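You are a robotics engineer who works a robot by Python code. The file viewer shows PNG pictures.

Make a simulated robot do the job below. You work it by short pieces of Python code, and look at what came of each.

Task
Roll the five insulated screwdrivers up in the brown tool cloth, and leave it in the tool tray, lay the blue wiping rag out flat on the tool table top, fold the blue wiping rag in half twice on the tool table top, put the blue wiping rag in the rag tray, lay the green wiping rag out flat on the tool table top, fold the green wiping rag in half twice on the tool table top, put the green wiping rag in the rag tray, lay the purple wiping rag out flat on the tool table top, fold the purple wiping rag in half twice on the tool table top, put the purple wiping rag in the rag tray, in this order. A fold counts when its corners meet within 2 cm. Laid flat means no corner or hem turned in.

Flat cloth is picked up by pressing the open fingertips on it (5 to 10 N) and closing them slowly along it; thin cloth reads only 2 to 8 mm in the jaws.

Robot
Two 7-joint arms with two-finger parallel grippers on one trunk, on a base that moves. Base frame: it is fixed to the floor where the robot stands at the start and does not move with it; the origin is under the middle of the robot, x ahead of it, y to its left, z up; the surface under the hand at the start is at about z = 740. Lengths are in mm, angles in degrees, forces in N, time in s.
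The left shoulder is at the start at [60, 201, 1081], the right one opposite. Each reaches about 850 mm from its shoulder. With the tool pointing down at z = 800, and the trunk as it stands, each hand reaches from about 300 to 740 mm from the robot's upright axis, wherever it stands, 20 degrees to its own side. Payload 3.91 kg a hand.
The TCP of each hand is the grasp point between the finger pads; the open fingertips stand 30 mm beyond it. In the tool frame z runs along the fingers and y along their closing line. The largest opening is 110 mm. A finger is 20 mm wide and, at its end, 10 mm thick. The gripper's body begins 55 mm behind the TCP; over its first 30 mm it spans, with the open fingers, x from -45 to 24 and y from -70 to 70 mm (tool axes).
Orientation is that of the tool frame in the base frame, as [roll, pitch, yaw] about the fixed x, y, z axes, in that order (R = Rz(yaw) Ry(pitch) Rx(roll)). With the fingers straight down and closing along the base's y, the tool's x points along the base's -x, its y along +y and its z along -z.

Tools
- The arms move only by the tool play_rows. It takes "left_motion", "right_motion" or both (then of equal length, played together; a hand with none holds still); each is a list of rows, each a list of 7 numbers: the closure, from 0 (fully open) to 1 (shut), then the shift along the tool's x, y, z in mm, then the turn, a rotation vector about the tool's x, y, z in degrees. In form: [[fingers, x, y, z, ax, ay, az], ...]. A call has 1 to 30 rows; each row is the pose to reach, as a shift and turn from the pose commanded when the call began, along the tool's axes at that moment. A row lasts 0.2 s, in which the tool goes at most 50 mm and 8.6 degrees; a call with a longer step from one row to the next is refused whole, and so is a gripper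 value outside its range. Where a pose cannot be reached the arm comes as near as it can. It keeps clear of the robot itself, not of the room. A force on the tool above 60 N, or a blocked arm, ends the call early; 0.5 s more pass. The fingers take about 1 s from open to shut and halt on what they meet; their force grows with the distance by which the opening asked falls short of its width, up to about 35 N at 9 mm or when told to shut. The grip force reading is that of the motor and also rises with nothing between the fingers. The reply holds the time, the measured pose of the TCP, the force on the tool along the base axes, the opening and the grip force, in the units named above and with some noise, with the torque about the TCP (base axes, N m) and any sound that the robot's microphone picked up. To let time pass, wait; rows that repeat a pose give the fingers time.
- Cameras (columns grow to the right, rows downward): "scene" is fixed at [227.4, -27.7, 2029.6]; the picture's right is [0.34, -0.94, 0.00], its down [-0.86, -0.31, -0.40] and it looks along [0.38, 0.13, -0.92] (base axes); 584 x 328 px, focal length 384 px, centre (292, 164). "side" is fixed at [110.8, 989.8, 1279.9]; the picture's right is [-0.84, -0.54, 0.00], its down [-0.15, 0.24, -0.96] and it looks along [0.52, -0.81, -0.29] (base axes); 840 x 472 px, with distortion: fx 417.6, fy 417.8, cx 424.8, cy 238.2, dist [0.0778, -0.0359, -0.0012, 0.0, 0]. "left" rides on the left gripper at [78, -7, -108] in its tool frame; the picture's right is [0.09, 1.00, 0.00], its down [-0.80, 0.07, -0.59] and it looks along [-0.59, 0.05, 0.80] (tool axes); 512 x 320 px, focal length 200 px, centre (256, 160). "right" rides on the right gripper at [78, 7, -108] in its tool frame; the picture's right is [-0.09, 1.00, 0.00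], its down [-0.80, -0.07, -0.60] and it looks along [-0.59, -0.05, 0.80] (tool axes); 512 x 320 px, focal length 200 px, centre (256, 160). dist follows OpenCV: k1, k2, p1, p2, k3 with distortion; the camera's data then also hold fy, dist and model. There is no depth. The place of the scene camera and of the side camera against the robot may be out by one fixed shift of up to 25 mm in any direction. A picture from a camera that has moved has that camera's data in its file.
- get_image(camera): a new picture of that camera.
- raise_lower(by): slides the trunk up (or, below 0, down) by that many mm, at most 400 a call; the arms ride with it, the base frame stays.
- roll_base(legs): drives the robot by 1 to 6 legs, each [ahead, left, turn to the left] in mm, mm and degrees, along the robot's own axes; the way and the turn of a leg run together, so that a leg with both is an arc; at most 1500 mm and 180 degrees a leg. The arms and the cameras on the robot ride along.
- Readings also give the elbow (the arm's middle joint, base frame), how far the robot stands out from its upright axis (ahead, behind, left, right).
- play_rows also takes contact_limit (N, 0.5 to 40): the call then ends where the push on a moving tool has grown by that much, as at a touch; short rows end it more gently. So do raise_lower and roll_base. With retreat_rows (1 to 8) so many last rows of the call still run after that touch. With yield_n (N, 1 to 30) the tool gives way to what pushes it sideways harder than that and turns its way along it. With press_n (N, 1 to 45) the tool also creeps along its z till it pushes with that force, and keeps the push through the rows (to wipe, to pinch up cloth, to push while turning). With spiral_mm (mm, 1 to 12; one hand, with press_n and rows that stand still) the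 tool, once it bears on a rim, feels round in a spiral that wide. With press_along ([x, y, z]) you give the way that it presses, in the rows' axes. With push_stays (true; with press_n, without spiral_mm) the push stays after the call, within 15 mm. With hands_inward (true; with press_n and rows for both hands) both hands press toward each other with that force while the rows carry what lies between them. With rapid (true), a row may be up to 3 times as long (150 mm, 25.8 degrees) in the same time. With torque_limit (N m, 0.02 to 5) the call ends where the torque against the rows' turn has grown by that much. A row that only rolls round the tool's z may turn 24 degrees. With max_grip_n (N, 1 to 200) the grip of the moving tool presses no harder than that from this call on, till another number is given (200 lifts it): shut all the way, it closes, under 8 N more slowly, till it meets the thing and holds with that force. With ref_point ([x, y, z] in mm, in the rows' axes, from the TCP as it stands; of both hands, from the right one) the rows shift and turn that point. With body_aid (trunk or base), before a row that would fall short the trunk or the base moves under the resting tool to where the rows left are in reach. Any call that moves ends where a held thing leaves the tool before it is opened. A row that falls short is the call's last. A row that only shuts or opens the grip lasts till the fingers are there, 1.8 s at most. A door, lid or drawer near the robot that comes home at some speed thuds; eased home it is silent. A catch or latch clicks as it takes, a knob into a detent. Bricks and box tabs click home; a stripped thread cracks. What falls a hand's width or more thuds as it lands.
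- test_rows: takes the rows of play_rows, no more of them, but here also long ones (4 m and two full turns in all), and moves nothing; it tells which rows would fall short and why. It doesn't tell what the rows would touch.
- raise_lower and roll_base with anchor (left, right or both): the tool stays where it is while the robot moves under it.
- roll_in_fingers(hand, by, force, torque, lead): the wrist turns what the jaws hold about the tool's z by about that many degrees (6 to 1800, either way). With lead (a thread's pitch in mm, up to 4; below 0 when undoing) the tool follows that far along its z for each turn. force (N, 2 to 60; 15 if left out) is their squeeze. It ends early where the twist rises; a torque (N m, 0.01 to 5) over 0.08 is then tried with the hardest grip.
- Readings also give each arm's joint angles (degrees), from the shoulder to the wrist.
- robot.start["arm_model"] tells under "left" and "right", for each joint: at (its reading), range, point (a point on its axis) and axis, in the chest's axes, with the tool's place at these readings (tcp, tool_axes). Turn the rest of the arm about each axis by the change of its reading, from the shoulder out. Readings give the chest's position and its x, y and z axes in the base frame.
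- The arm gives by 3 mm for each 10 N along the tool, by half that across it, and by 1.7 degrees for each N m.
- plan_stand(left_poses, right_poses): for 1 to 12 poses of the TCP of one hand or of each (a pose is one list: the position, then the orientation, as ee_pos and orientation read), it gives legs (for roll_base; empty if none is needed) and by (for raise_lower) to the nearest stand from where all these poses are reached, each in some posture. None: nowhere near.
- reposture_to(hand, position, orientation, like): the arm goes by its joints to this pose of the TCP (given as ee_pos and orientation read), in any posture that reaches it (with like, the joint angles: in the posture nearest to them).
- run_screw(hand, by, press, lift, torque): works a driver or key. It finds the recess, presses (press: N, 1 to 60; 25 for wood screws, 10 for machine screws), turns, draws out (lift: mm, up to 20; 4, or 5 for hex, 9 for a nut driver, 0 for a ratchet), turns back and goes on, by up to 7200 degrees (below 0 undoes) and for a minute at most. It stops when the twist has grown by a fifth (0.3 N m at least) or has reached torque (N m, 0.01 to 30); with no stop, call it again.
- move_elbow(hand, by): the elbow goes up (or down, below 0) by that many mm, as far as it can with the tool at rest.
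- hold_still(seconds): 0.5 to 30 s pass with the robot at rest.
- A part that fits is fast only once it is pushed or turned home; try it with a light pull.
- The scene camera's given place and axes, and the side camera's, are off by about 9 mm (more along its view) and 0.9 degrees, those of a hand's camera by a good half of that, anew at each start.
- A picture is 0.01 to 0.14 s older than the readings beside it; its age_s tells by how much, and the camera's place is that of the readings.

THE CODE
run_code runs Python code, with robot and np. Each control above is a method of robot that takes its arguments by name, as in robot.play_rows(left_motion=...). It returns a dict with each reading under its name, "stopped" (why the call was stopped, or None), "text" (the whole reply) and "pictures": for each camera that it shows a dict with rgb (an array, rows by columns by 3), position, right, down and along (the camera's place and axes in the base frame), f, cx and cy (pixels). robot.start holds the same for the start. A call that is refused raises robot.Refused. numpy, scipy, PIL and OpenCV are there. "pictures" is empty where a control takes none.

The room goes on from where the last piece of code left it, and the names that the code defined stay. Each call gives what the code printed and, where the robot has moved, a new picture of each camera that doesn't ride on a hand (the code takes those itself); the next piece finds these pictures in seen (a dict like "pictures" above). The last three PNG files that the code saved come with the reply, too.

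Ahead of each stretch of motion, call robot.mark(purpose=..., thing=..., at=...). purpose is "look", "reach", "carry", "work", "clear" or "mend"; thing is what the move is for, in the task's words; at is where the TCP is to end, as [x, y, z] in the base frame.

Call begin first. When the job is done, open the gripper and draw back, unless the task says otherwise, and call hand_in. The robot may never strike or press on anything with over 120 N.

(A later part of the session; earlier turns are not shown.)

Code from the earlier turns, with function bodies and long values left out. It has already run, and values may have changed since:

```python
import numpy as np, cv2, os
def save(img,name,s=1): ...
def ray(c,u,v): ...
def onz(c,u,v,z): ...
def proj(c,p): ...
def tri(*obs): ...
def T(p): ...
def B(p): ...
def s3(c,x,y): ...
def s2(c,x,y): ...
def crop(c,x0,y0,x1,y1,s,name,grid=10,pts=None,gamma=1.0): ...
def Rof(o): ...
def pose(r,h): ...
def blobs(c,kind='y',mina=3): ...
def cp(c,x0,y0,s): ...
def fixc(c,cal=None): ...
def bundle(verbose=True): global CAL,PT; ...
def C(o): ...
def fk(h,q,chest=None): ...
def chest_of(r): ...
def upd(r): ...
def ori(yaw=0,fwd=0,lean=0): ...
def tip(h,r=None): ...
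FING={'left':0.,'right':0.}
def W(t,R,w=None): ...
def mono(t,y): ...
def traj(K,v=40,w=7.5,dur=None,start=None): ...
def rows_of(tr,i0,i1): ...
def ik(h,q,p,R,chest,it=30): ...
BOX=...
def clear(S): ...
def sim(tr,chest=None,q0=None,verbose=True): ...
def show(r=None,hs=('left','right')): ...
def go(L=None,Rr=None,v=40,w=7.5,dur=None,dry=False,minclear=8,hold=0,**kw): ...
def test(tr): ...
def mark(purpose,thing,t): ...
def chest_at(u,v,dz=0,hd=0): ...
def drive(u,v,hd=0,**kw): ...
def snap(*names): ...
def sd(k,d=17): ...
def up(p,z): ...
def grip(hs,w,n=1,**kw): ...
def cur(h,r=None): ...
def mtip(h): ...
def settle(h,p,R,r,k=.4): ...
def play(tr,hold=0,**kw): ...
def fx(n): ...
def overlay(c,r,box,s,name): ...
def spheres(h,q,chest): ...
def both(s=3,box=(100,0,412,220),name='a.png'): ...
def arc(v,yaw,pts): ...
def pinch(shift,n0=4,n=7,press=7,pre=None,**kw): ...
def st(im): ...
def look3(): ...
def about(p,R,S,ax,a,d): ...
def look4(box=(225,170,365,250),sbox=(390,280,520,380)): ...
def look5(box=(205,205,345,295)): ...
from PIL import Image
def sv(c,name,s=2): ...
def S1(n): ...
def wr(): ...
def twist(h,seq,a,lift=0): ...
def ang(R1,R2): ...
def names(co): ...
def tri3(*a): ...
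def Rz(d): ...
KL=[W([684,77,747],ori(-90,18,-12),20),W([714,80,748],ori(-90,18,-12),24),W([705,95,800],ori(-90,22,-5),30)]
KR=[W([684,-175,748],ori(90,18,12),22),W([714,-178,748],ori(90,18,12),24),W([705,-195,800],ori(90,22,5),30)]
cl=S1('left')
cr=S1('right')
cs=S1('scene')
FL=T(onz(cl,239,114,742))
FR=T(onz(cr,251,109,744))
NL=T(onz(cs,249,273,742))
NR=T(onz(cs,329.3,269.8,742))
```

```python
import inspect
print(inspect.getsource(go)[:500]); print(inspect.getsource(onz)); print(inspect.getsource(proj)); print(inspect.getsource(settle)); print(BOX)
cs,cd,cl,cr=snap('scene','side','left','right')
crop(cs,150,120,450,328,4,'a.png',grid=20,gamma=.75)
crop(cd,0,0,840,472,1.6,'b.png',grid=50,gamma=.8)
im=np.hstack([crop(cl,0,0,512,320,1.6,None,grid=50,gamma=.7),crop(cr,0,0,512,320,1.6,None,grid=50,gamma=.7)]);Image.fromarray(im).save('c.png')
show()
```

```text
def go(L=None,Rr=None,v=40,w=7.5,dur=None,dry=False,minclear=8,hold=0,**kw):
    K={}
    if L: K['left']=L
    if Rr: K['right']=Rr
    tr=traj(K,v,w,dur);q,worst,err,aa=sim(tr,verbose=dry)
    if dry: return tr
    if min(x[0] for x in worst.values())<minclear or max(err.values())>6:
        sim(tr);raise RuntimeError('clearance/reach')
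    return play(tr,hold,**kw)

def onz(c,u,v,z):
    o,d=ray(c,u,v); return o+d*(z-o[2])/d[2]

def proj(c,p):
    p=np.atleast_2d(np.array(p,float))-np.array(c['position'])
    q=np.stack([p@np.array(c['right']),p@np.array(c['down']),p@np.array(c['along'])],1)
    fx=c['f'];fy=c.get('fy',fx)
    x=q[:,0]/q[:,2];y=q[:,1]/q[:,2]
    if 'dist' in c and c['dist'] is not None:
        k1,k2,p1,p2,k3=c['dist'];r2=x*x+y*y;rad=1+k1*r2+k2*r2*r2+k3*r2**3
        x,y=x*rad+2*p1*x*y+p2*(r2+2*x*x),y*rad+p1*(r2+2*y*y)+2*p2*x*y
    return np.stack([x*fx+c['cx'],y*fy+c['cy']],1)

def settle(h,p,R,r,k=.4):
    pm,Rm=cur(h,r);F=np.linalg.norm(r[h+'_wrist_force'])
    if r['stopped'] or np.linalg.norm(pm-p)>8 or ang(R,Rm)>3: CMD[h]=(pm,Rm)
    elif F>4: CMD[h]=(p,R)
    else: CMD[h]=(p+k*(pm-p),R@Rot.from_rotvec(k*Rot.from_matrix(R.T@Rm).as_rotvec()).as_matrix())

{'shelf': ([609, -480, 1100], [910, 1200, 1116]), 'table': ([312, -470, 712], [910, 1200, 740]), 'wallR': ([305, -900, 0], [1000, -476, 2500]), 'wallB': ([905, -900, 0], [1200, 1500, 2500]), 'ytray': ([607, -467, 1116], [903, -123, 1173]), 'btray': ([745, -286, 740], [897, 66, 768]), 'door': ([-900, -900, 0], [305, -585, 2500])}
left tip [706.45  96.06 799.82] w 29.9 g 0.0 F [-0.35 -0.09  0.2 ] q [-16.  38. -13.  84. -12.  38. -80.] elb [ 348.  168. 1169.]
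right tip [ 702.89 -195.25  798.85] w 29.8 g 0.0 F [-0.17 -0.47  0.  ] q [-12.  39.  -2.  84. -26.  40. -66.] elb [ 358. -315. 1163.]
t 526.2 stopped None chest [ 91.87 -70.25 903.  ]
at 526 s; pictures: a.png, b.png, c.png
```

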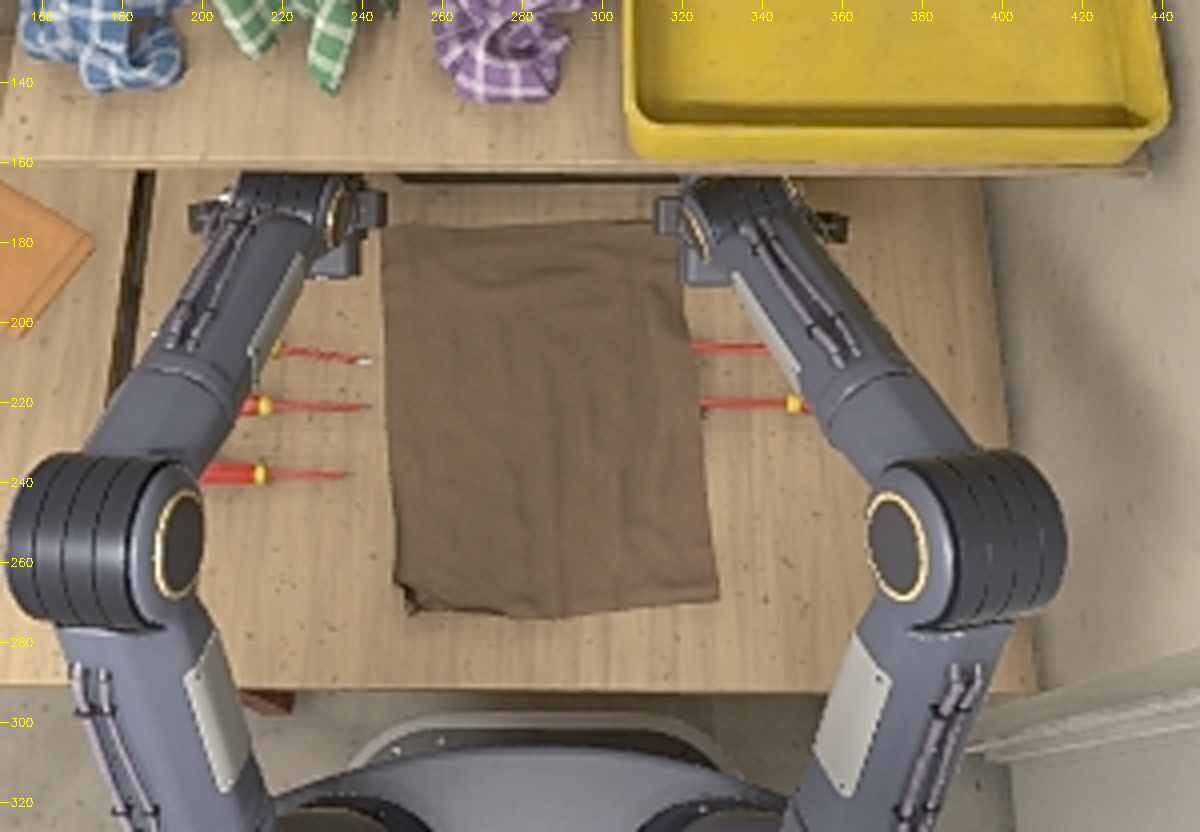

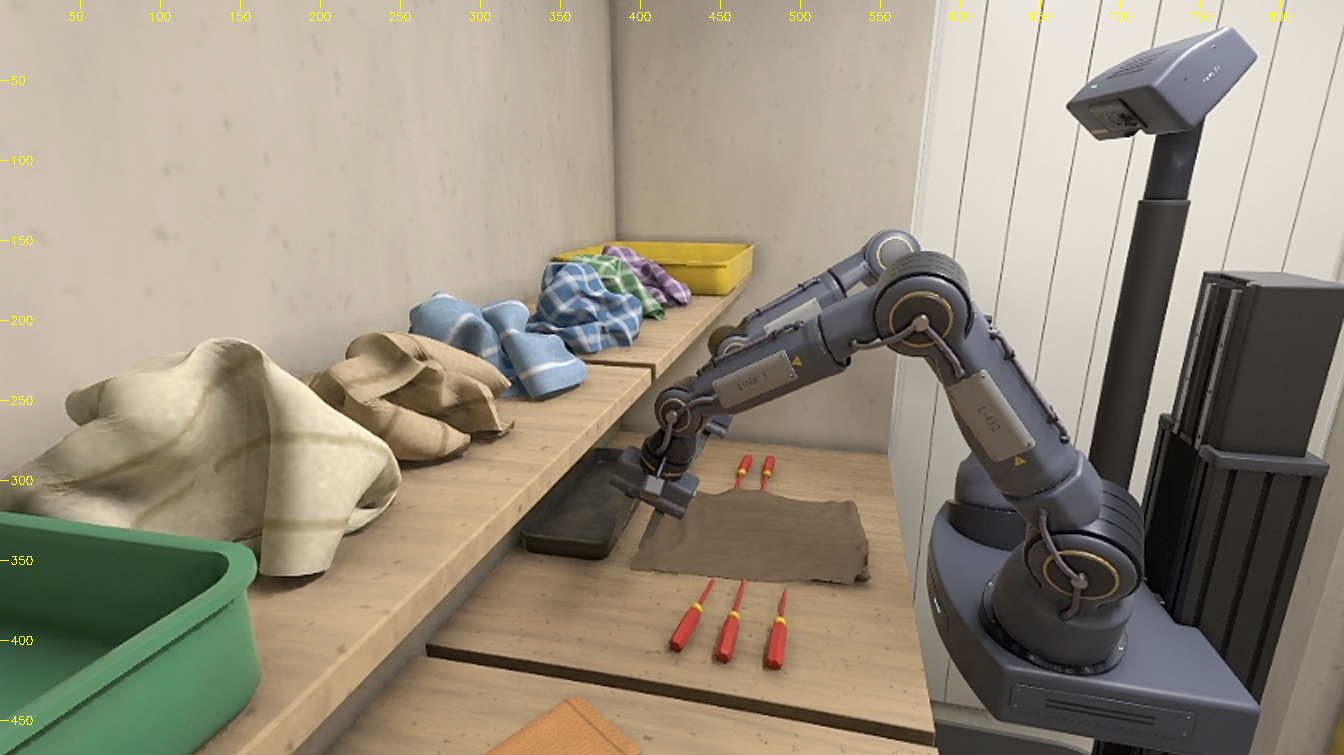

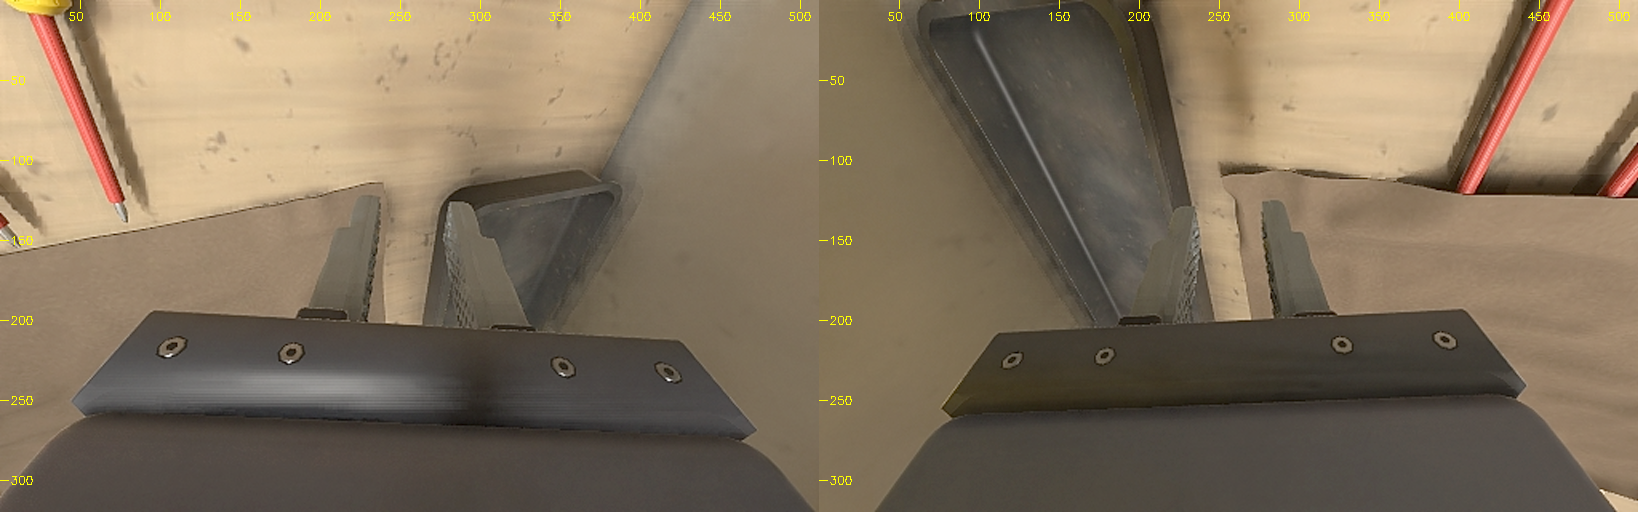

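```python
mark('reach','insulated screwdrivers',[595,205,775])
L=[W([655,160,808],ori(-94,14,-2),36),W([593,205,785],ori(-97,8,0),36)]
Rr=[W([655,-265,808],ori(89,14,2),36),W([592,-317,785],ori(89,8,0),36)]
go(L,Rr,dry=True)
go(L,Rr)
show()
cl,cr=snap('left','right')
PL=[[600,245,750],[591,167,750],[580,82,748],[542,250,750],[540,171,750],[540,79,748],[481,248,750],[481,170,750]]
PR=[[594,-357,750],[595,-279,750],[597,-176,748],[548,-363,750],[547,-284,750],[547,-186,748]]
crop(cl,0,0,512,220,3,'a.png',grid=20,gamma=.8,pts=proj(cl,[B(p) for p in PL]))
crop(cr,0,0,512,220,3,'b.png',grid=20,gamma=.8,pts=proj(cr,[B(p) for p in PR]))
```

```text
sim left rows 6 clear (17, 'wrist-shelf', 3) ikerr 0.3 q [ -8.  27. -15.  97. -16.  48. -94.] elbow [ 301.  216. 1192.]
 sim right rows 6 clear (17, 'wrist-shelf', 3) ikerr 0.0 q [ -2.  26.  -4.  98. -24.  49. -76.] elbow [ 303. -369. 1188.]
 arms (226, 'body/body', 0)
left tip [592.07 204.01 784.81] w 35.6 g 0.1 F [-0.75  0.58  0.  ] q [ -9.  27. -16.  97. -16.  47. -94.] elb [ 300.  213. 1190.]
right tip [ 592.27 -317.59  785.71] w 36.1 g 0.2 F [ 0.37 -0.45 -1.4 ] q [ -2.  26.  -4.  98. -24.  49. -76.] elb [ 303. -370. 1186.]
t 527.8 stopped None chest [ 91.65 -70.28 902.3 ]
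at 528 s; pictures: scene, side, a.png, b.png
```

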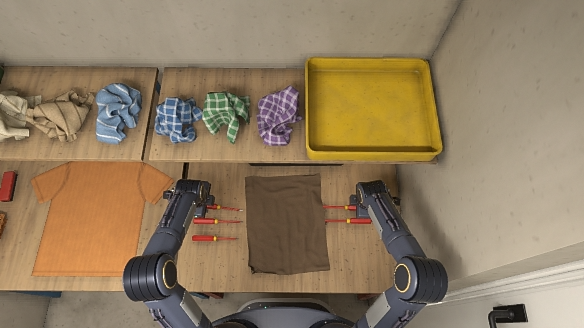

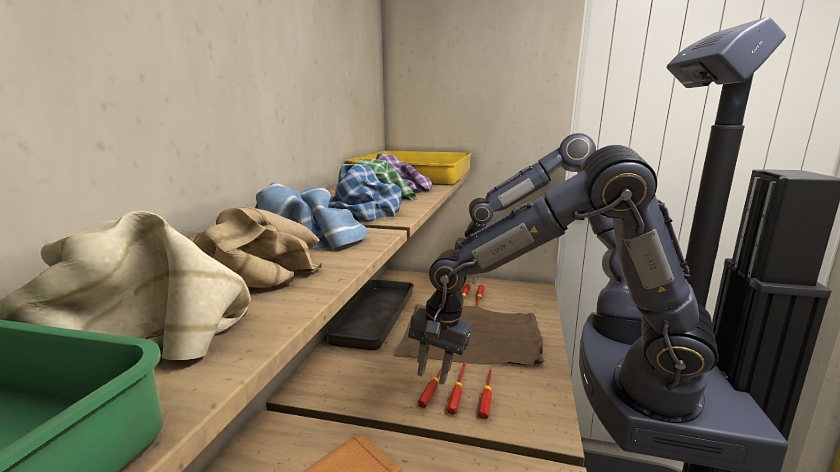

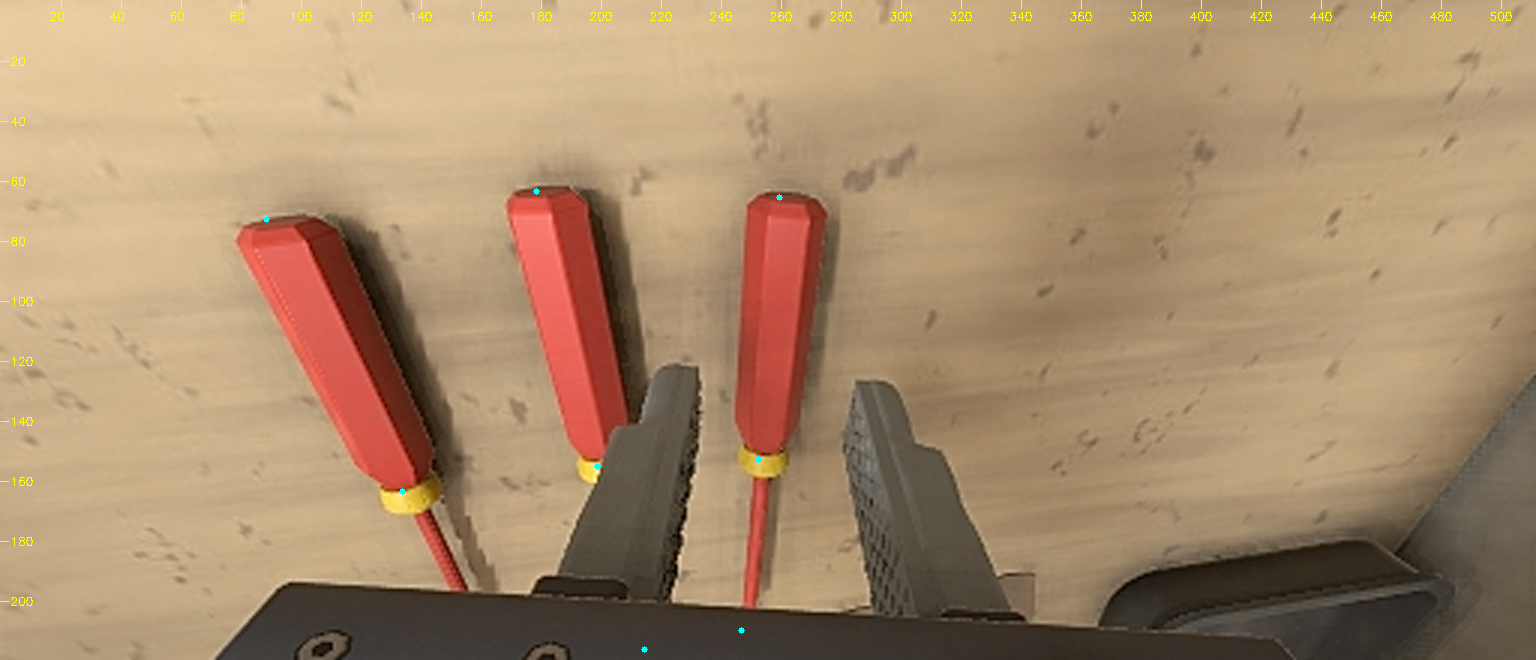

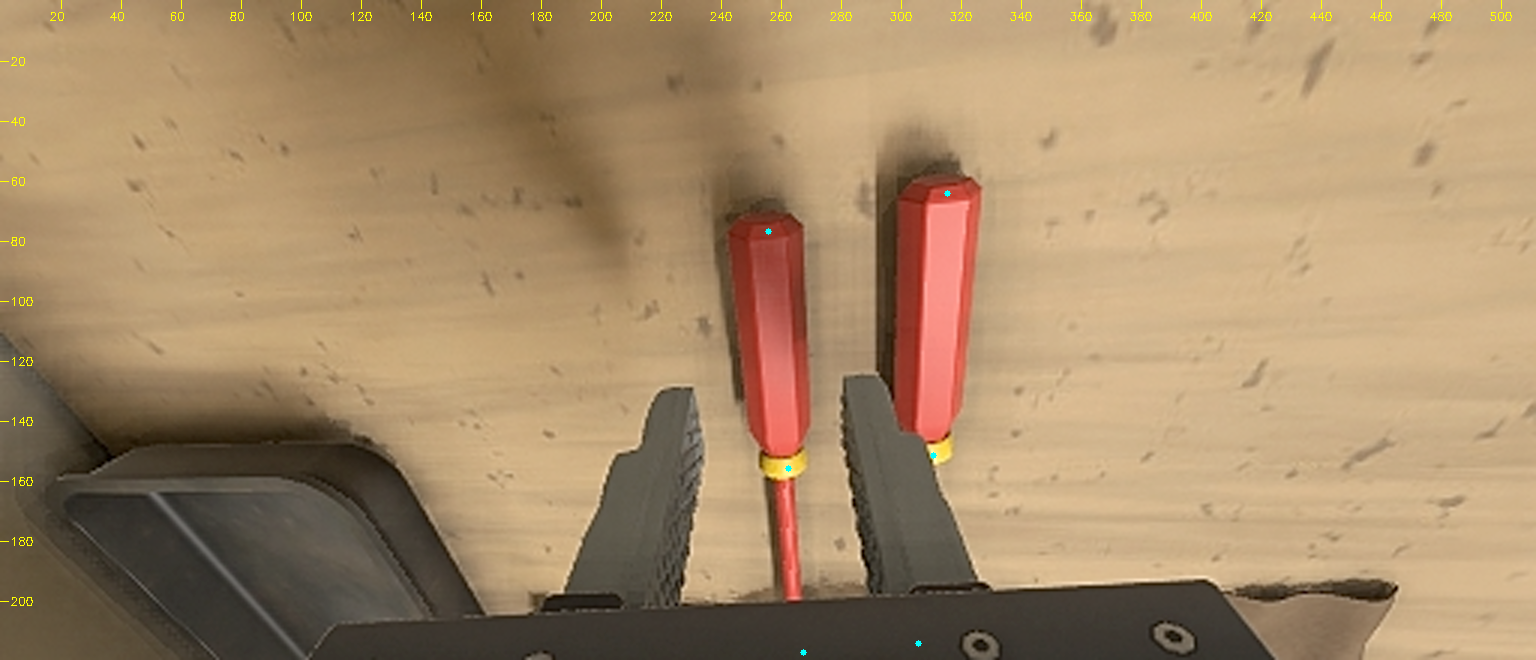

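```python
mark('reach','insulated screwdrivers',[592,205,776])
go([W([596.5,205,746.5],ori(-97,8,0),32)],[W([595,-319,746],ori(89,8,0),32)],v=22)
grip(['left','right'],14,2)
show()
# cloth frame for placing
ac=np.array([-0.07,1,0]);ac/=np.linalg.norm(ac)
def cl_pt(u,s,z): 
    c0=np.array([u,-58-(650-u)*0.09,z]); return c0+ac*s
pL0=cl_pt(655,85-40,748.5);pR1=cl_pt(630,-92+41,748)
print(pL0,pR1)
mark('carry','insulated screwdrivers',up(pL0,30))
L=[W([598,200,775],ori(-96,8,0)),W([635,70,785],ori(-89,9,0)),W(up(pL0,20)+[-1,3,0],ori(-86,10,0)),W(pL0,ori(-86,10,0))]
Rr=[W([594.5,-335,747],ori(89,8,0)),W([594.5,-352,749],ori(89,8,0)),W([596,-350,772],ori(90,8,0)),W([600,-325,788],ori(91,8,0))]
go(L,Rr,v=[25,40,35,15],dry=True)
```

```text
left tip [594.97 206.47 746.77] w 20.0 g 20.5 F [ 0.49 -0.71  0.6 ] q [ -6.  32. -16.  98. -15.  42. -95.] elb [ 322.  214. 1181.]
right tip [ 595.75 -319.62  745.78] w 19.5 g 20.8 F [ 0.5  -0.07  0.1 ] q [ -0.  31.  -4.  99. -26.  43. -76.] elb [ 324. -370. 1173.]
t 530.1 stopped None chest [ 91.78 -70.22 902.3 ]
[651.86 -12.66 748.5 ] [ 633.56 -110.68  748.  ]
 sim left rows 10 clear (31, 'fore-shelf', 6) ikerr 0.3 q [-30.  49. -16.  82. -13.  47. -60.] elbow [ 372.   89. 1153.]
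 sim right rows 10 clear (19, 'cam-wallR', 5) ikerr 0.3 q [ -0.  27.  -3.  96. -24.  50. -79.] elbow [ 306. -373. 1185.]
 arms (222, 'wrist/wrist', 10)
at 530 s; pictures: scene, side
```

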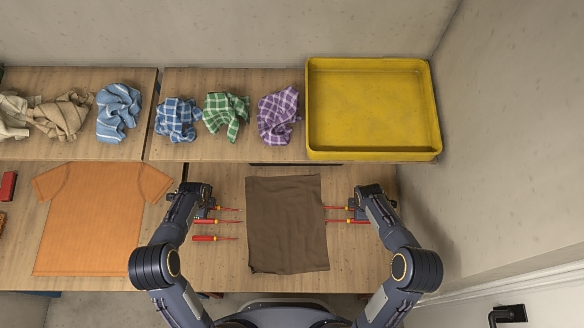

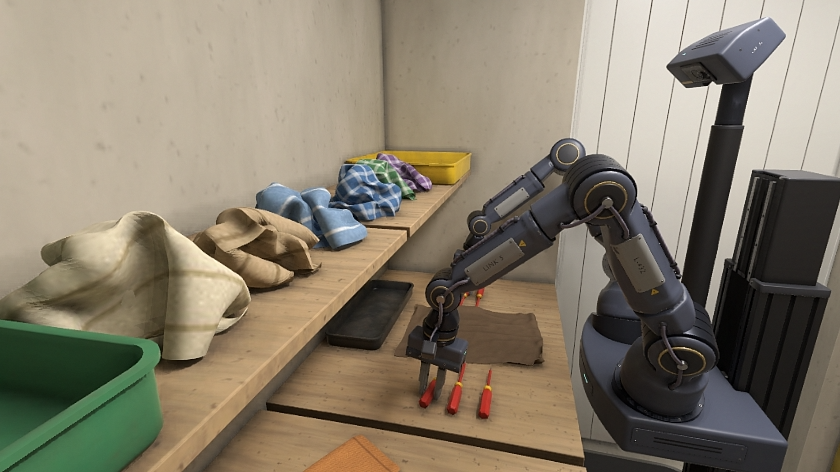

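```python
L[0]=W([598,205,775],ori(-96,8,0))
go(L,Rr,v=[25,40,35,15])
show()
cl,cr,cs=snap('left','right','scene')
crop(cl,0,0,512,220,3,'a.png',grid=20,gamma=.8)
crop(cr,0,0,512,220,3,'b.png',grid=20,gamma=.8)
crop(cs,185,155,385,290,6,'c.png',grid=20,gamma=.75)
```

```text
left tip [650.89 -12.33 747.54] w 20.0 g 21.2 F [0.84 0.87 1.3 ] q [-30.  50. -16.  82. -13.  48. -60.] elb [ 370.   86. 1149.]
right tip [ 599.73 -322.8   787.66] w 19.5 g 20.2 F [-0.61 -0.53 -1.2 ] q [  0.  27.  -2.  96. -24.  51. -79.] elb [ 303. -373. 1185.]
t 532.7 stopped None chest [ 90.44 -70.38 900.4 ]
at 533 s; pictures: scene, side, a.png, b.png, c.png
```

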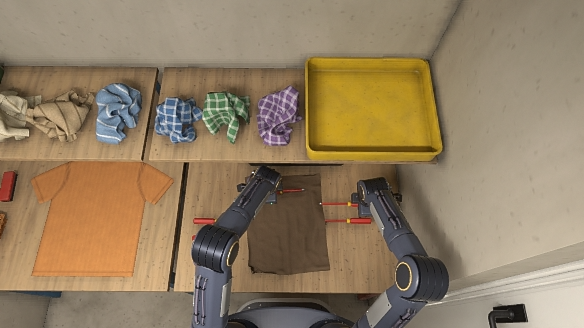

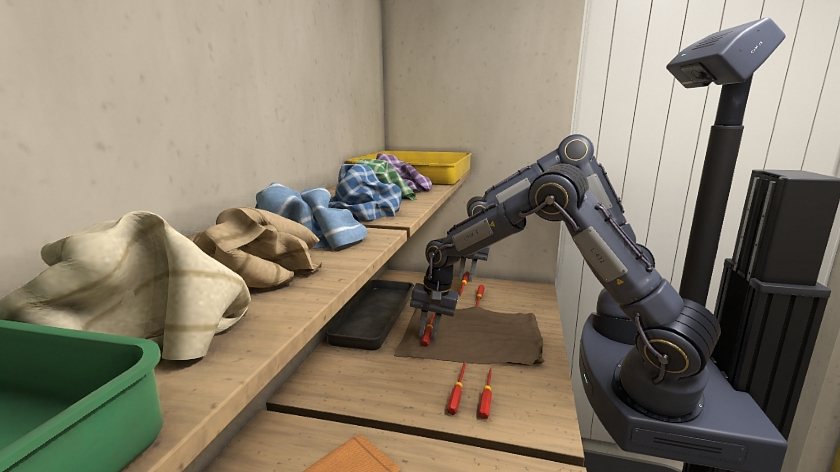

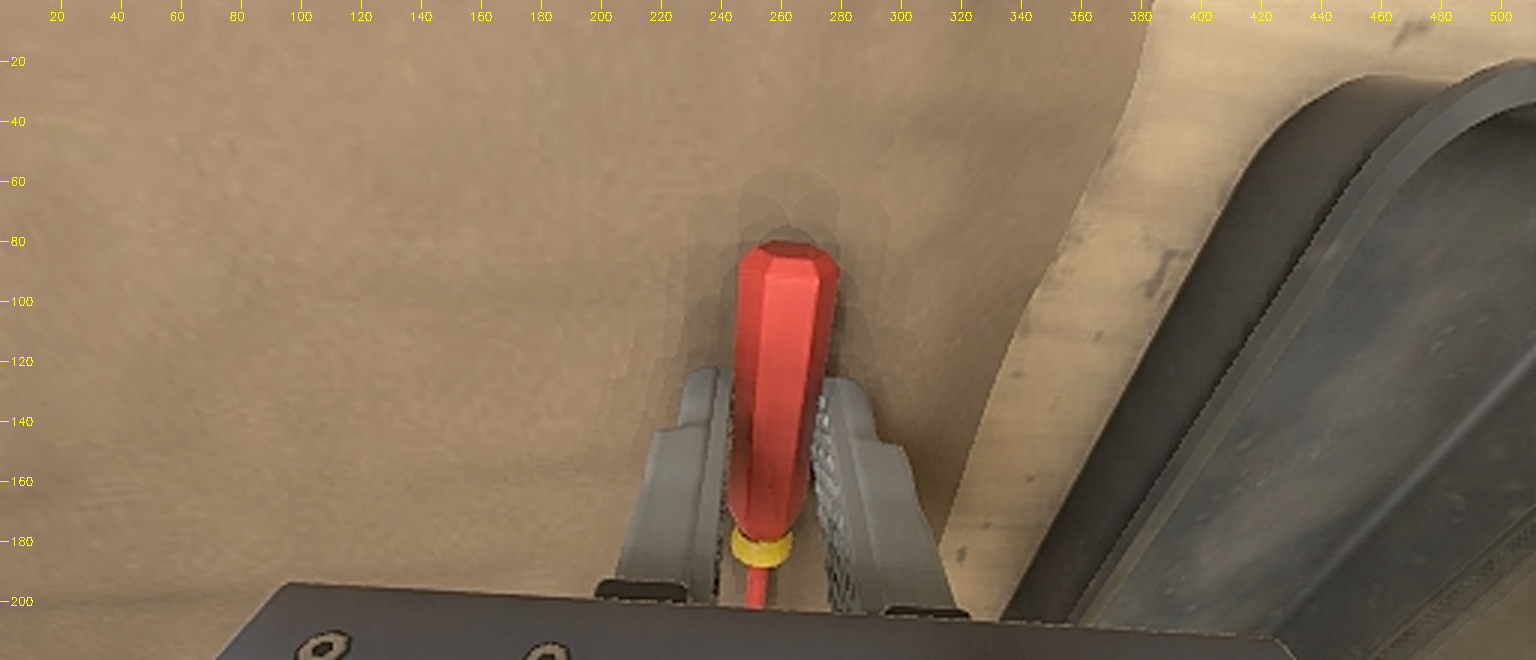

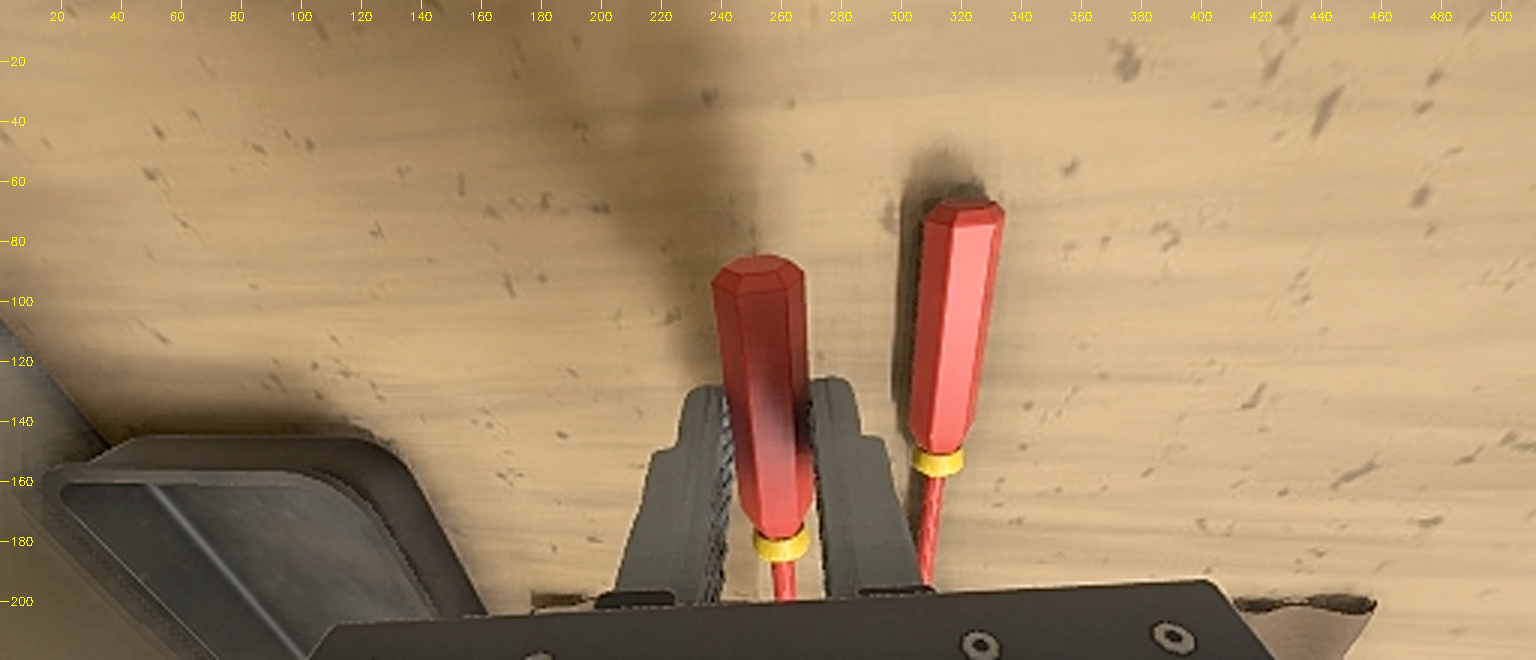

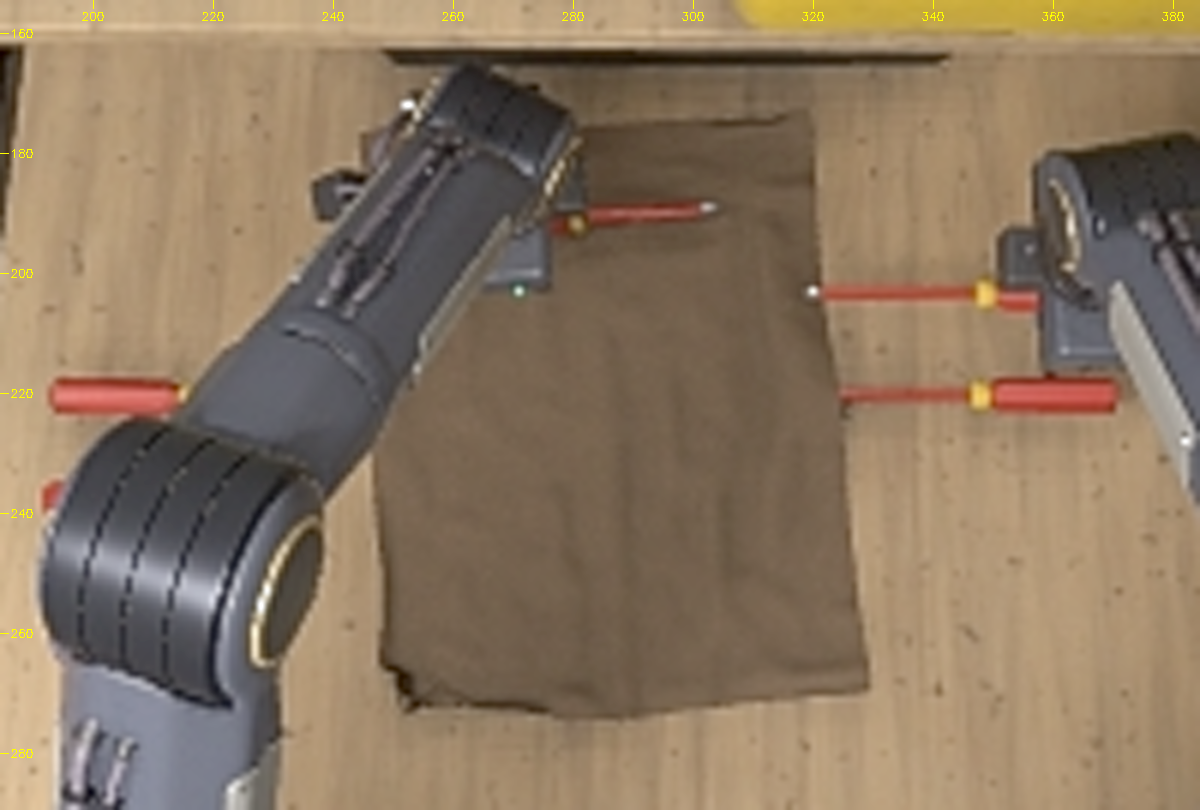

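```python
grip('left',27,1)
mark('carry','insulated screwdrivers',up(pR1,30))
L=[W(up(pL0,25)+[-4,2,0],ori(-86,10,0),28),W([590,110,790],ori(-89,8,0),32),W([540,208,775],ori(-91,6,0),34),W([541.5,210,746],ori(-91,6,0),32)]
Rr=[W([606,-285,790],ori(92,8,0)),W([620,-195,788],ori(93,9,0)),W(up(pR1,20)+[-1,-3,0],ori(94,10,0)),W(up(pR1,-0.5),ori(94,10,0))]
go(L,Rr,v=[25,42,38,18])
show()
cl,cr,cs=snap('left','right','scene')
crop(cl,0,0,512,220,3,'a.png',grid=20,gamma=.8)
crop(cr,0,0,512,220,3,'b.png',grid=20,gamma=.8)
crop(cs,185,155,385,290,6,'c.png',grid=20,gamma=.75)
```

```text
left tip [540.39 207.19 746.25] w 31.8 g 0.1 F [ 0.3   0.53 -0.3 ] q [-10.  26. -20. 108. -16.  40. -89.] elb [ 290.  215. 1197.]
right tip [ 633.32 -110.35  746.48] w 19.5 g 20.8 F [ 1.29 -0.25 -0.7 ] q [-23.  47.  -2.  87. -28.  48. -55.] elb [ 378. -255. 1153.]
t 536.8 stopped None chest [ 90.05 -69.71 902.6 ]
at 537 s; pictures: scene, side, a.png, b.png, c.png
```

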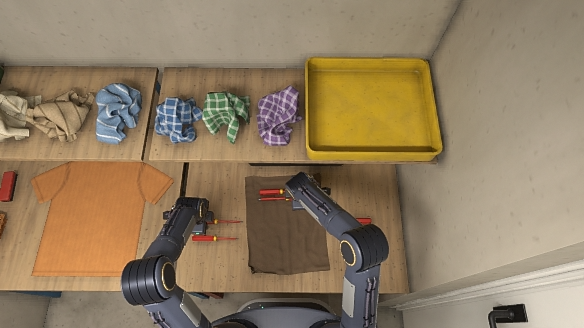

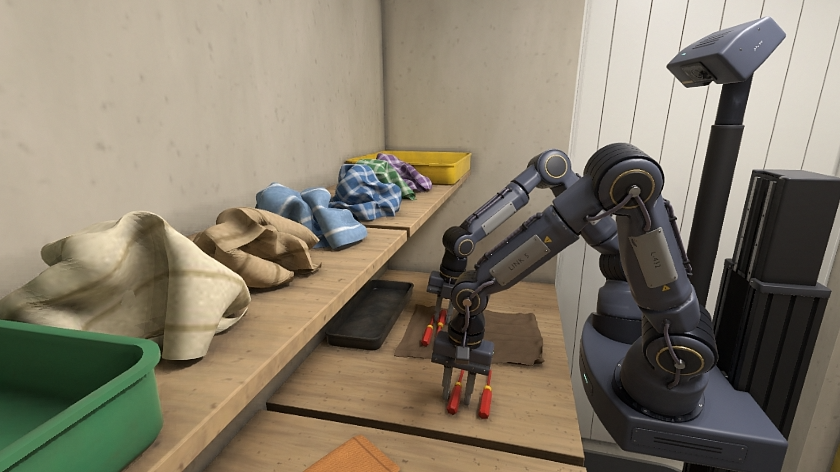

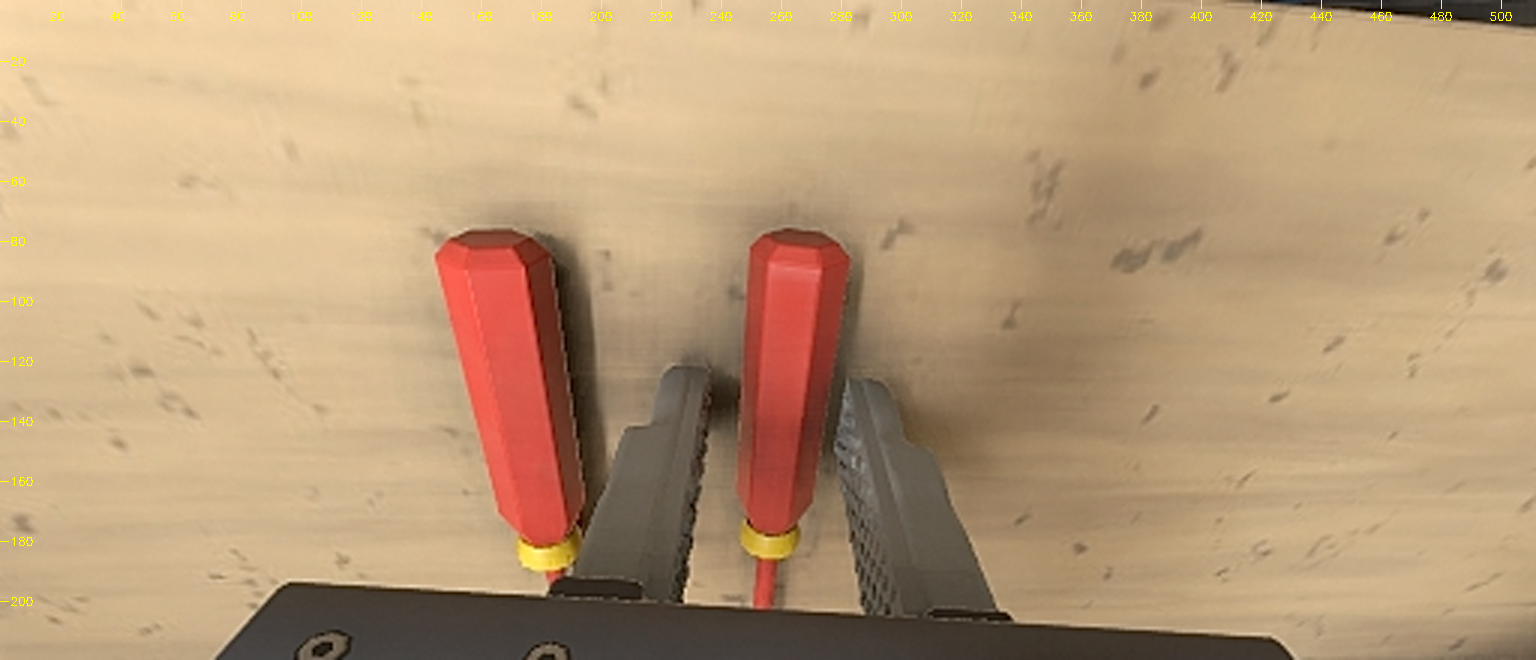

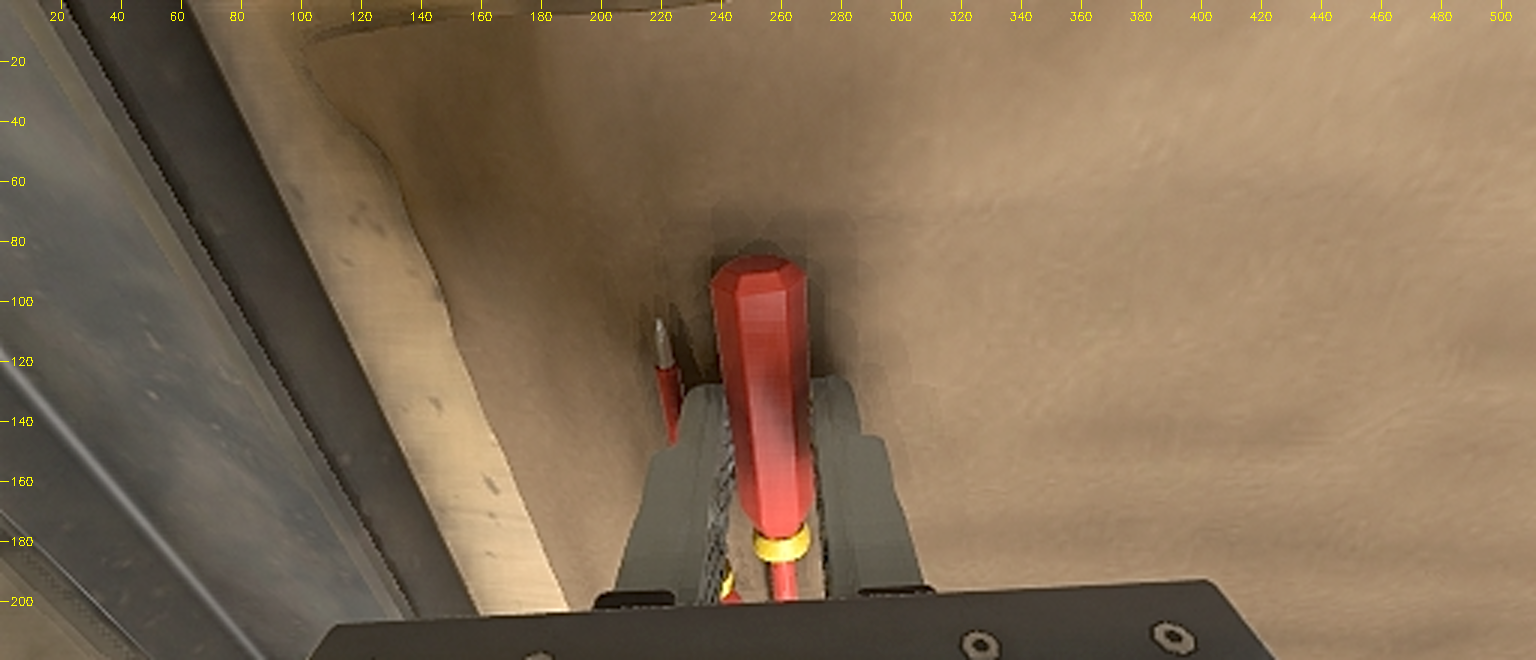

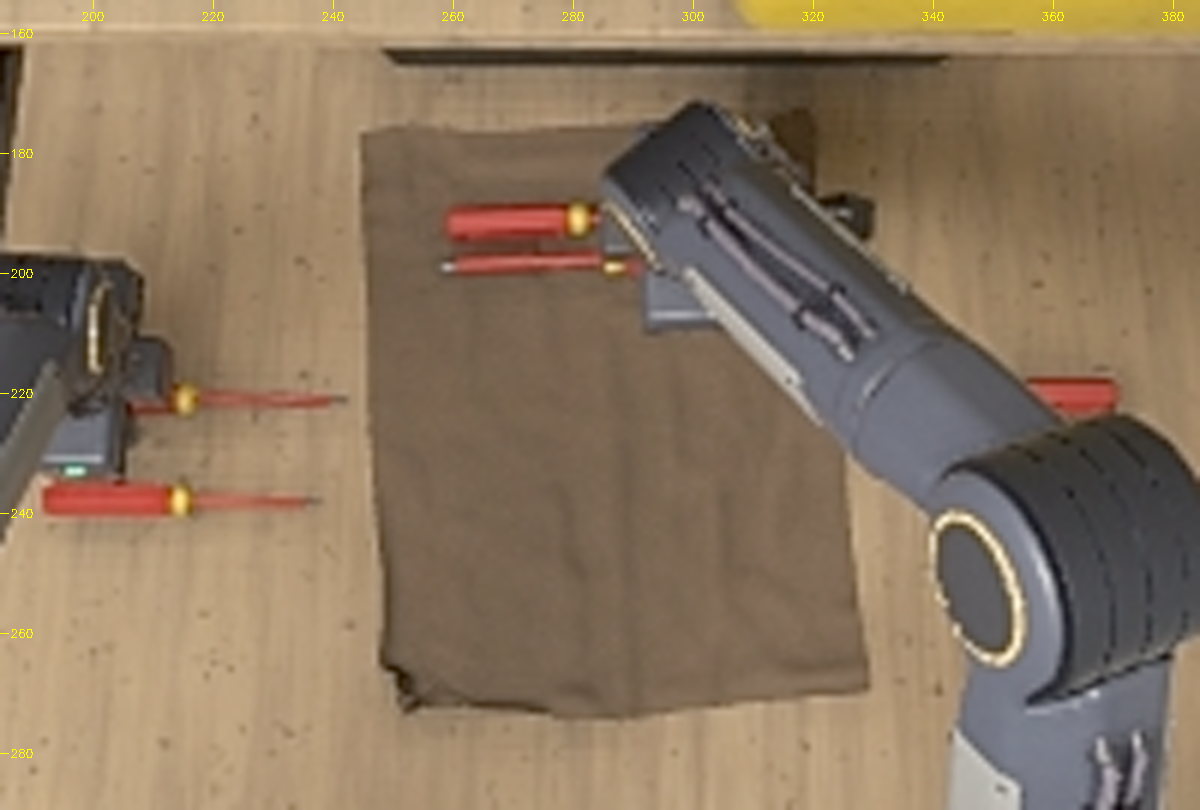

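```python
def grips(d,n=2):
    a={h+'_motion':[[float(np.clip(1-w/110,0,1)),0,0,0,0,0,0]]*n for h,w in d.items()}
    r=upd(robot.play_rows(**a))
    for h,w in d.items(): FING[h]=float(np.clip(1-w/110,0,1))
    return r
grips({'left':15,'right':26},2)
show()
pL1=cl_pt(605,85-43,747.5)
mark('carry','insulated screwdrivers',up(pL1,30))
L=[W([543,208,772],ori(-91,6,0)),W([575,100,788],ori(-88,7,0)),W(up(pL1,20)+[-1,3,0],ori(-86,8,0)),W(pL1,ori(-86,8,0))]
Rr=[W(up(pR1,25)+[-4,-2,0],ori(94,10,0),27),W([590,-225,790],ori(92,8,0),32),W([546,-321,775],ori(90,6,0),34),W([547.5,-324,746],ori(90,6,0),32)]
go(L,Rr,v=[25,42,38,18])
show()
cl,cr,cs=snap('left','right','scene')
crop(cl,0,0,512,220,3,'a.png',grid=20,gamma=.8)
crop(cr,0,0,512,220,3,'b.png',grid=20,gamma=.8)
crop(cs,185,155,385,290,6,'c.png',grid=20,gamma=.75)
```

```text
left tip [541.06 207.46 746.48] w 19.9 g 18.1 F [1.25 0.83 1.6 ] q [-10.  25. -20. 108. -16.  40. -89.] elb [ 291.  214. 1196.]
right tip [ 634.82 -111.96  745.67] w 25.7 g 0.0 F [-0.02  0.54  0.9 ] q [-23.  47.  -2.  86. -28.  48. -55.] elb [ 381. -259. 1150.]
t 537.7 stopped None chest [ 90.01 -69.8  902.7 ]
left tip [602.61 -21.33 748.19] w 19.9 g 17.2 F [-0.01 -0.32  0.  ] q [-34.  45. -16.  91. -14.  45. -56.] elb [ 347.   89. 1171.]
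right tip [ 548.54 -324.76  745.66] w 32.8 g 0.1 F [ 0.31 -0.32 -0.7 ] q [ -0.  26.  -6. 108. -26.  42. -76.] elb [ 298. -377. 1188.]
t 540.5 stopped None chest [ 89.97 -70.21 902.7 ]
at 541 s; pictures: scene, side, a.png, b.png, c.png
```

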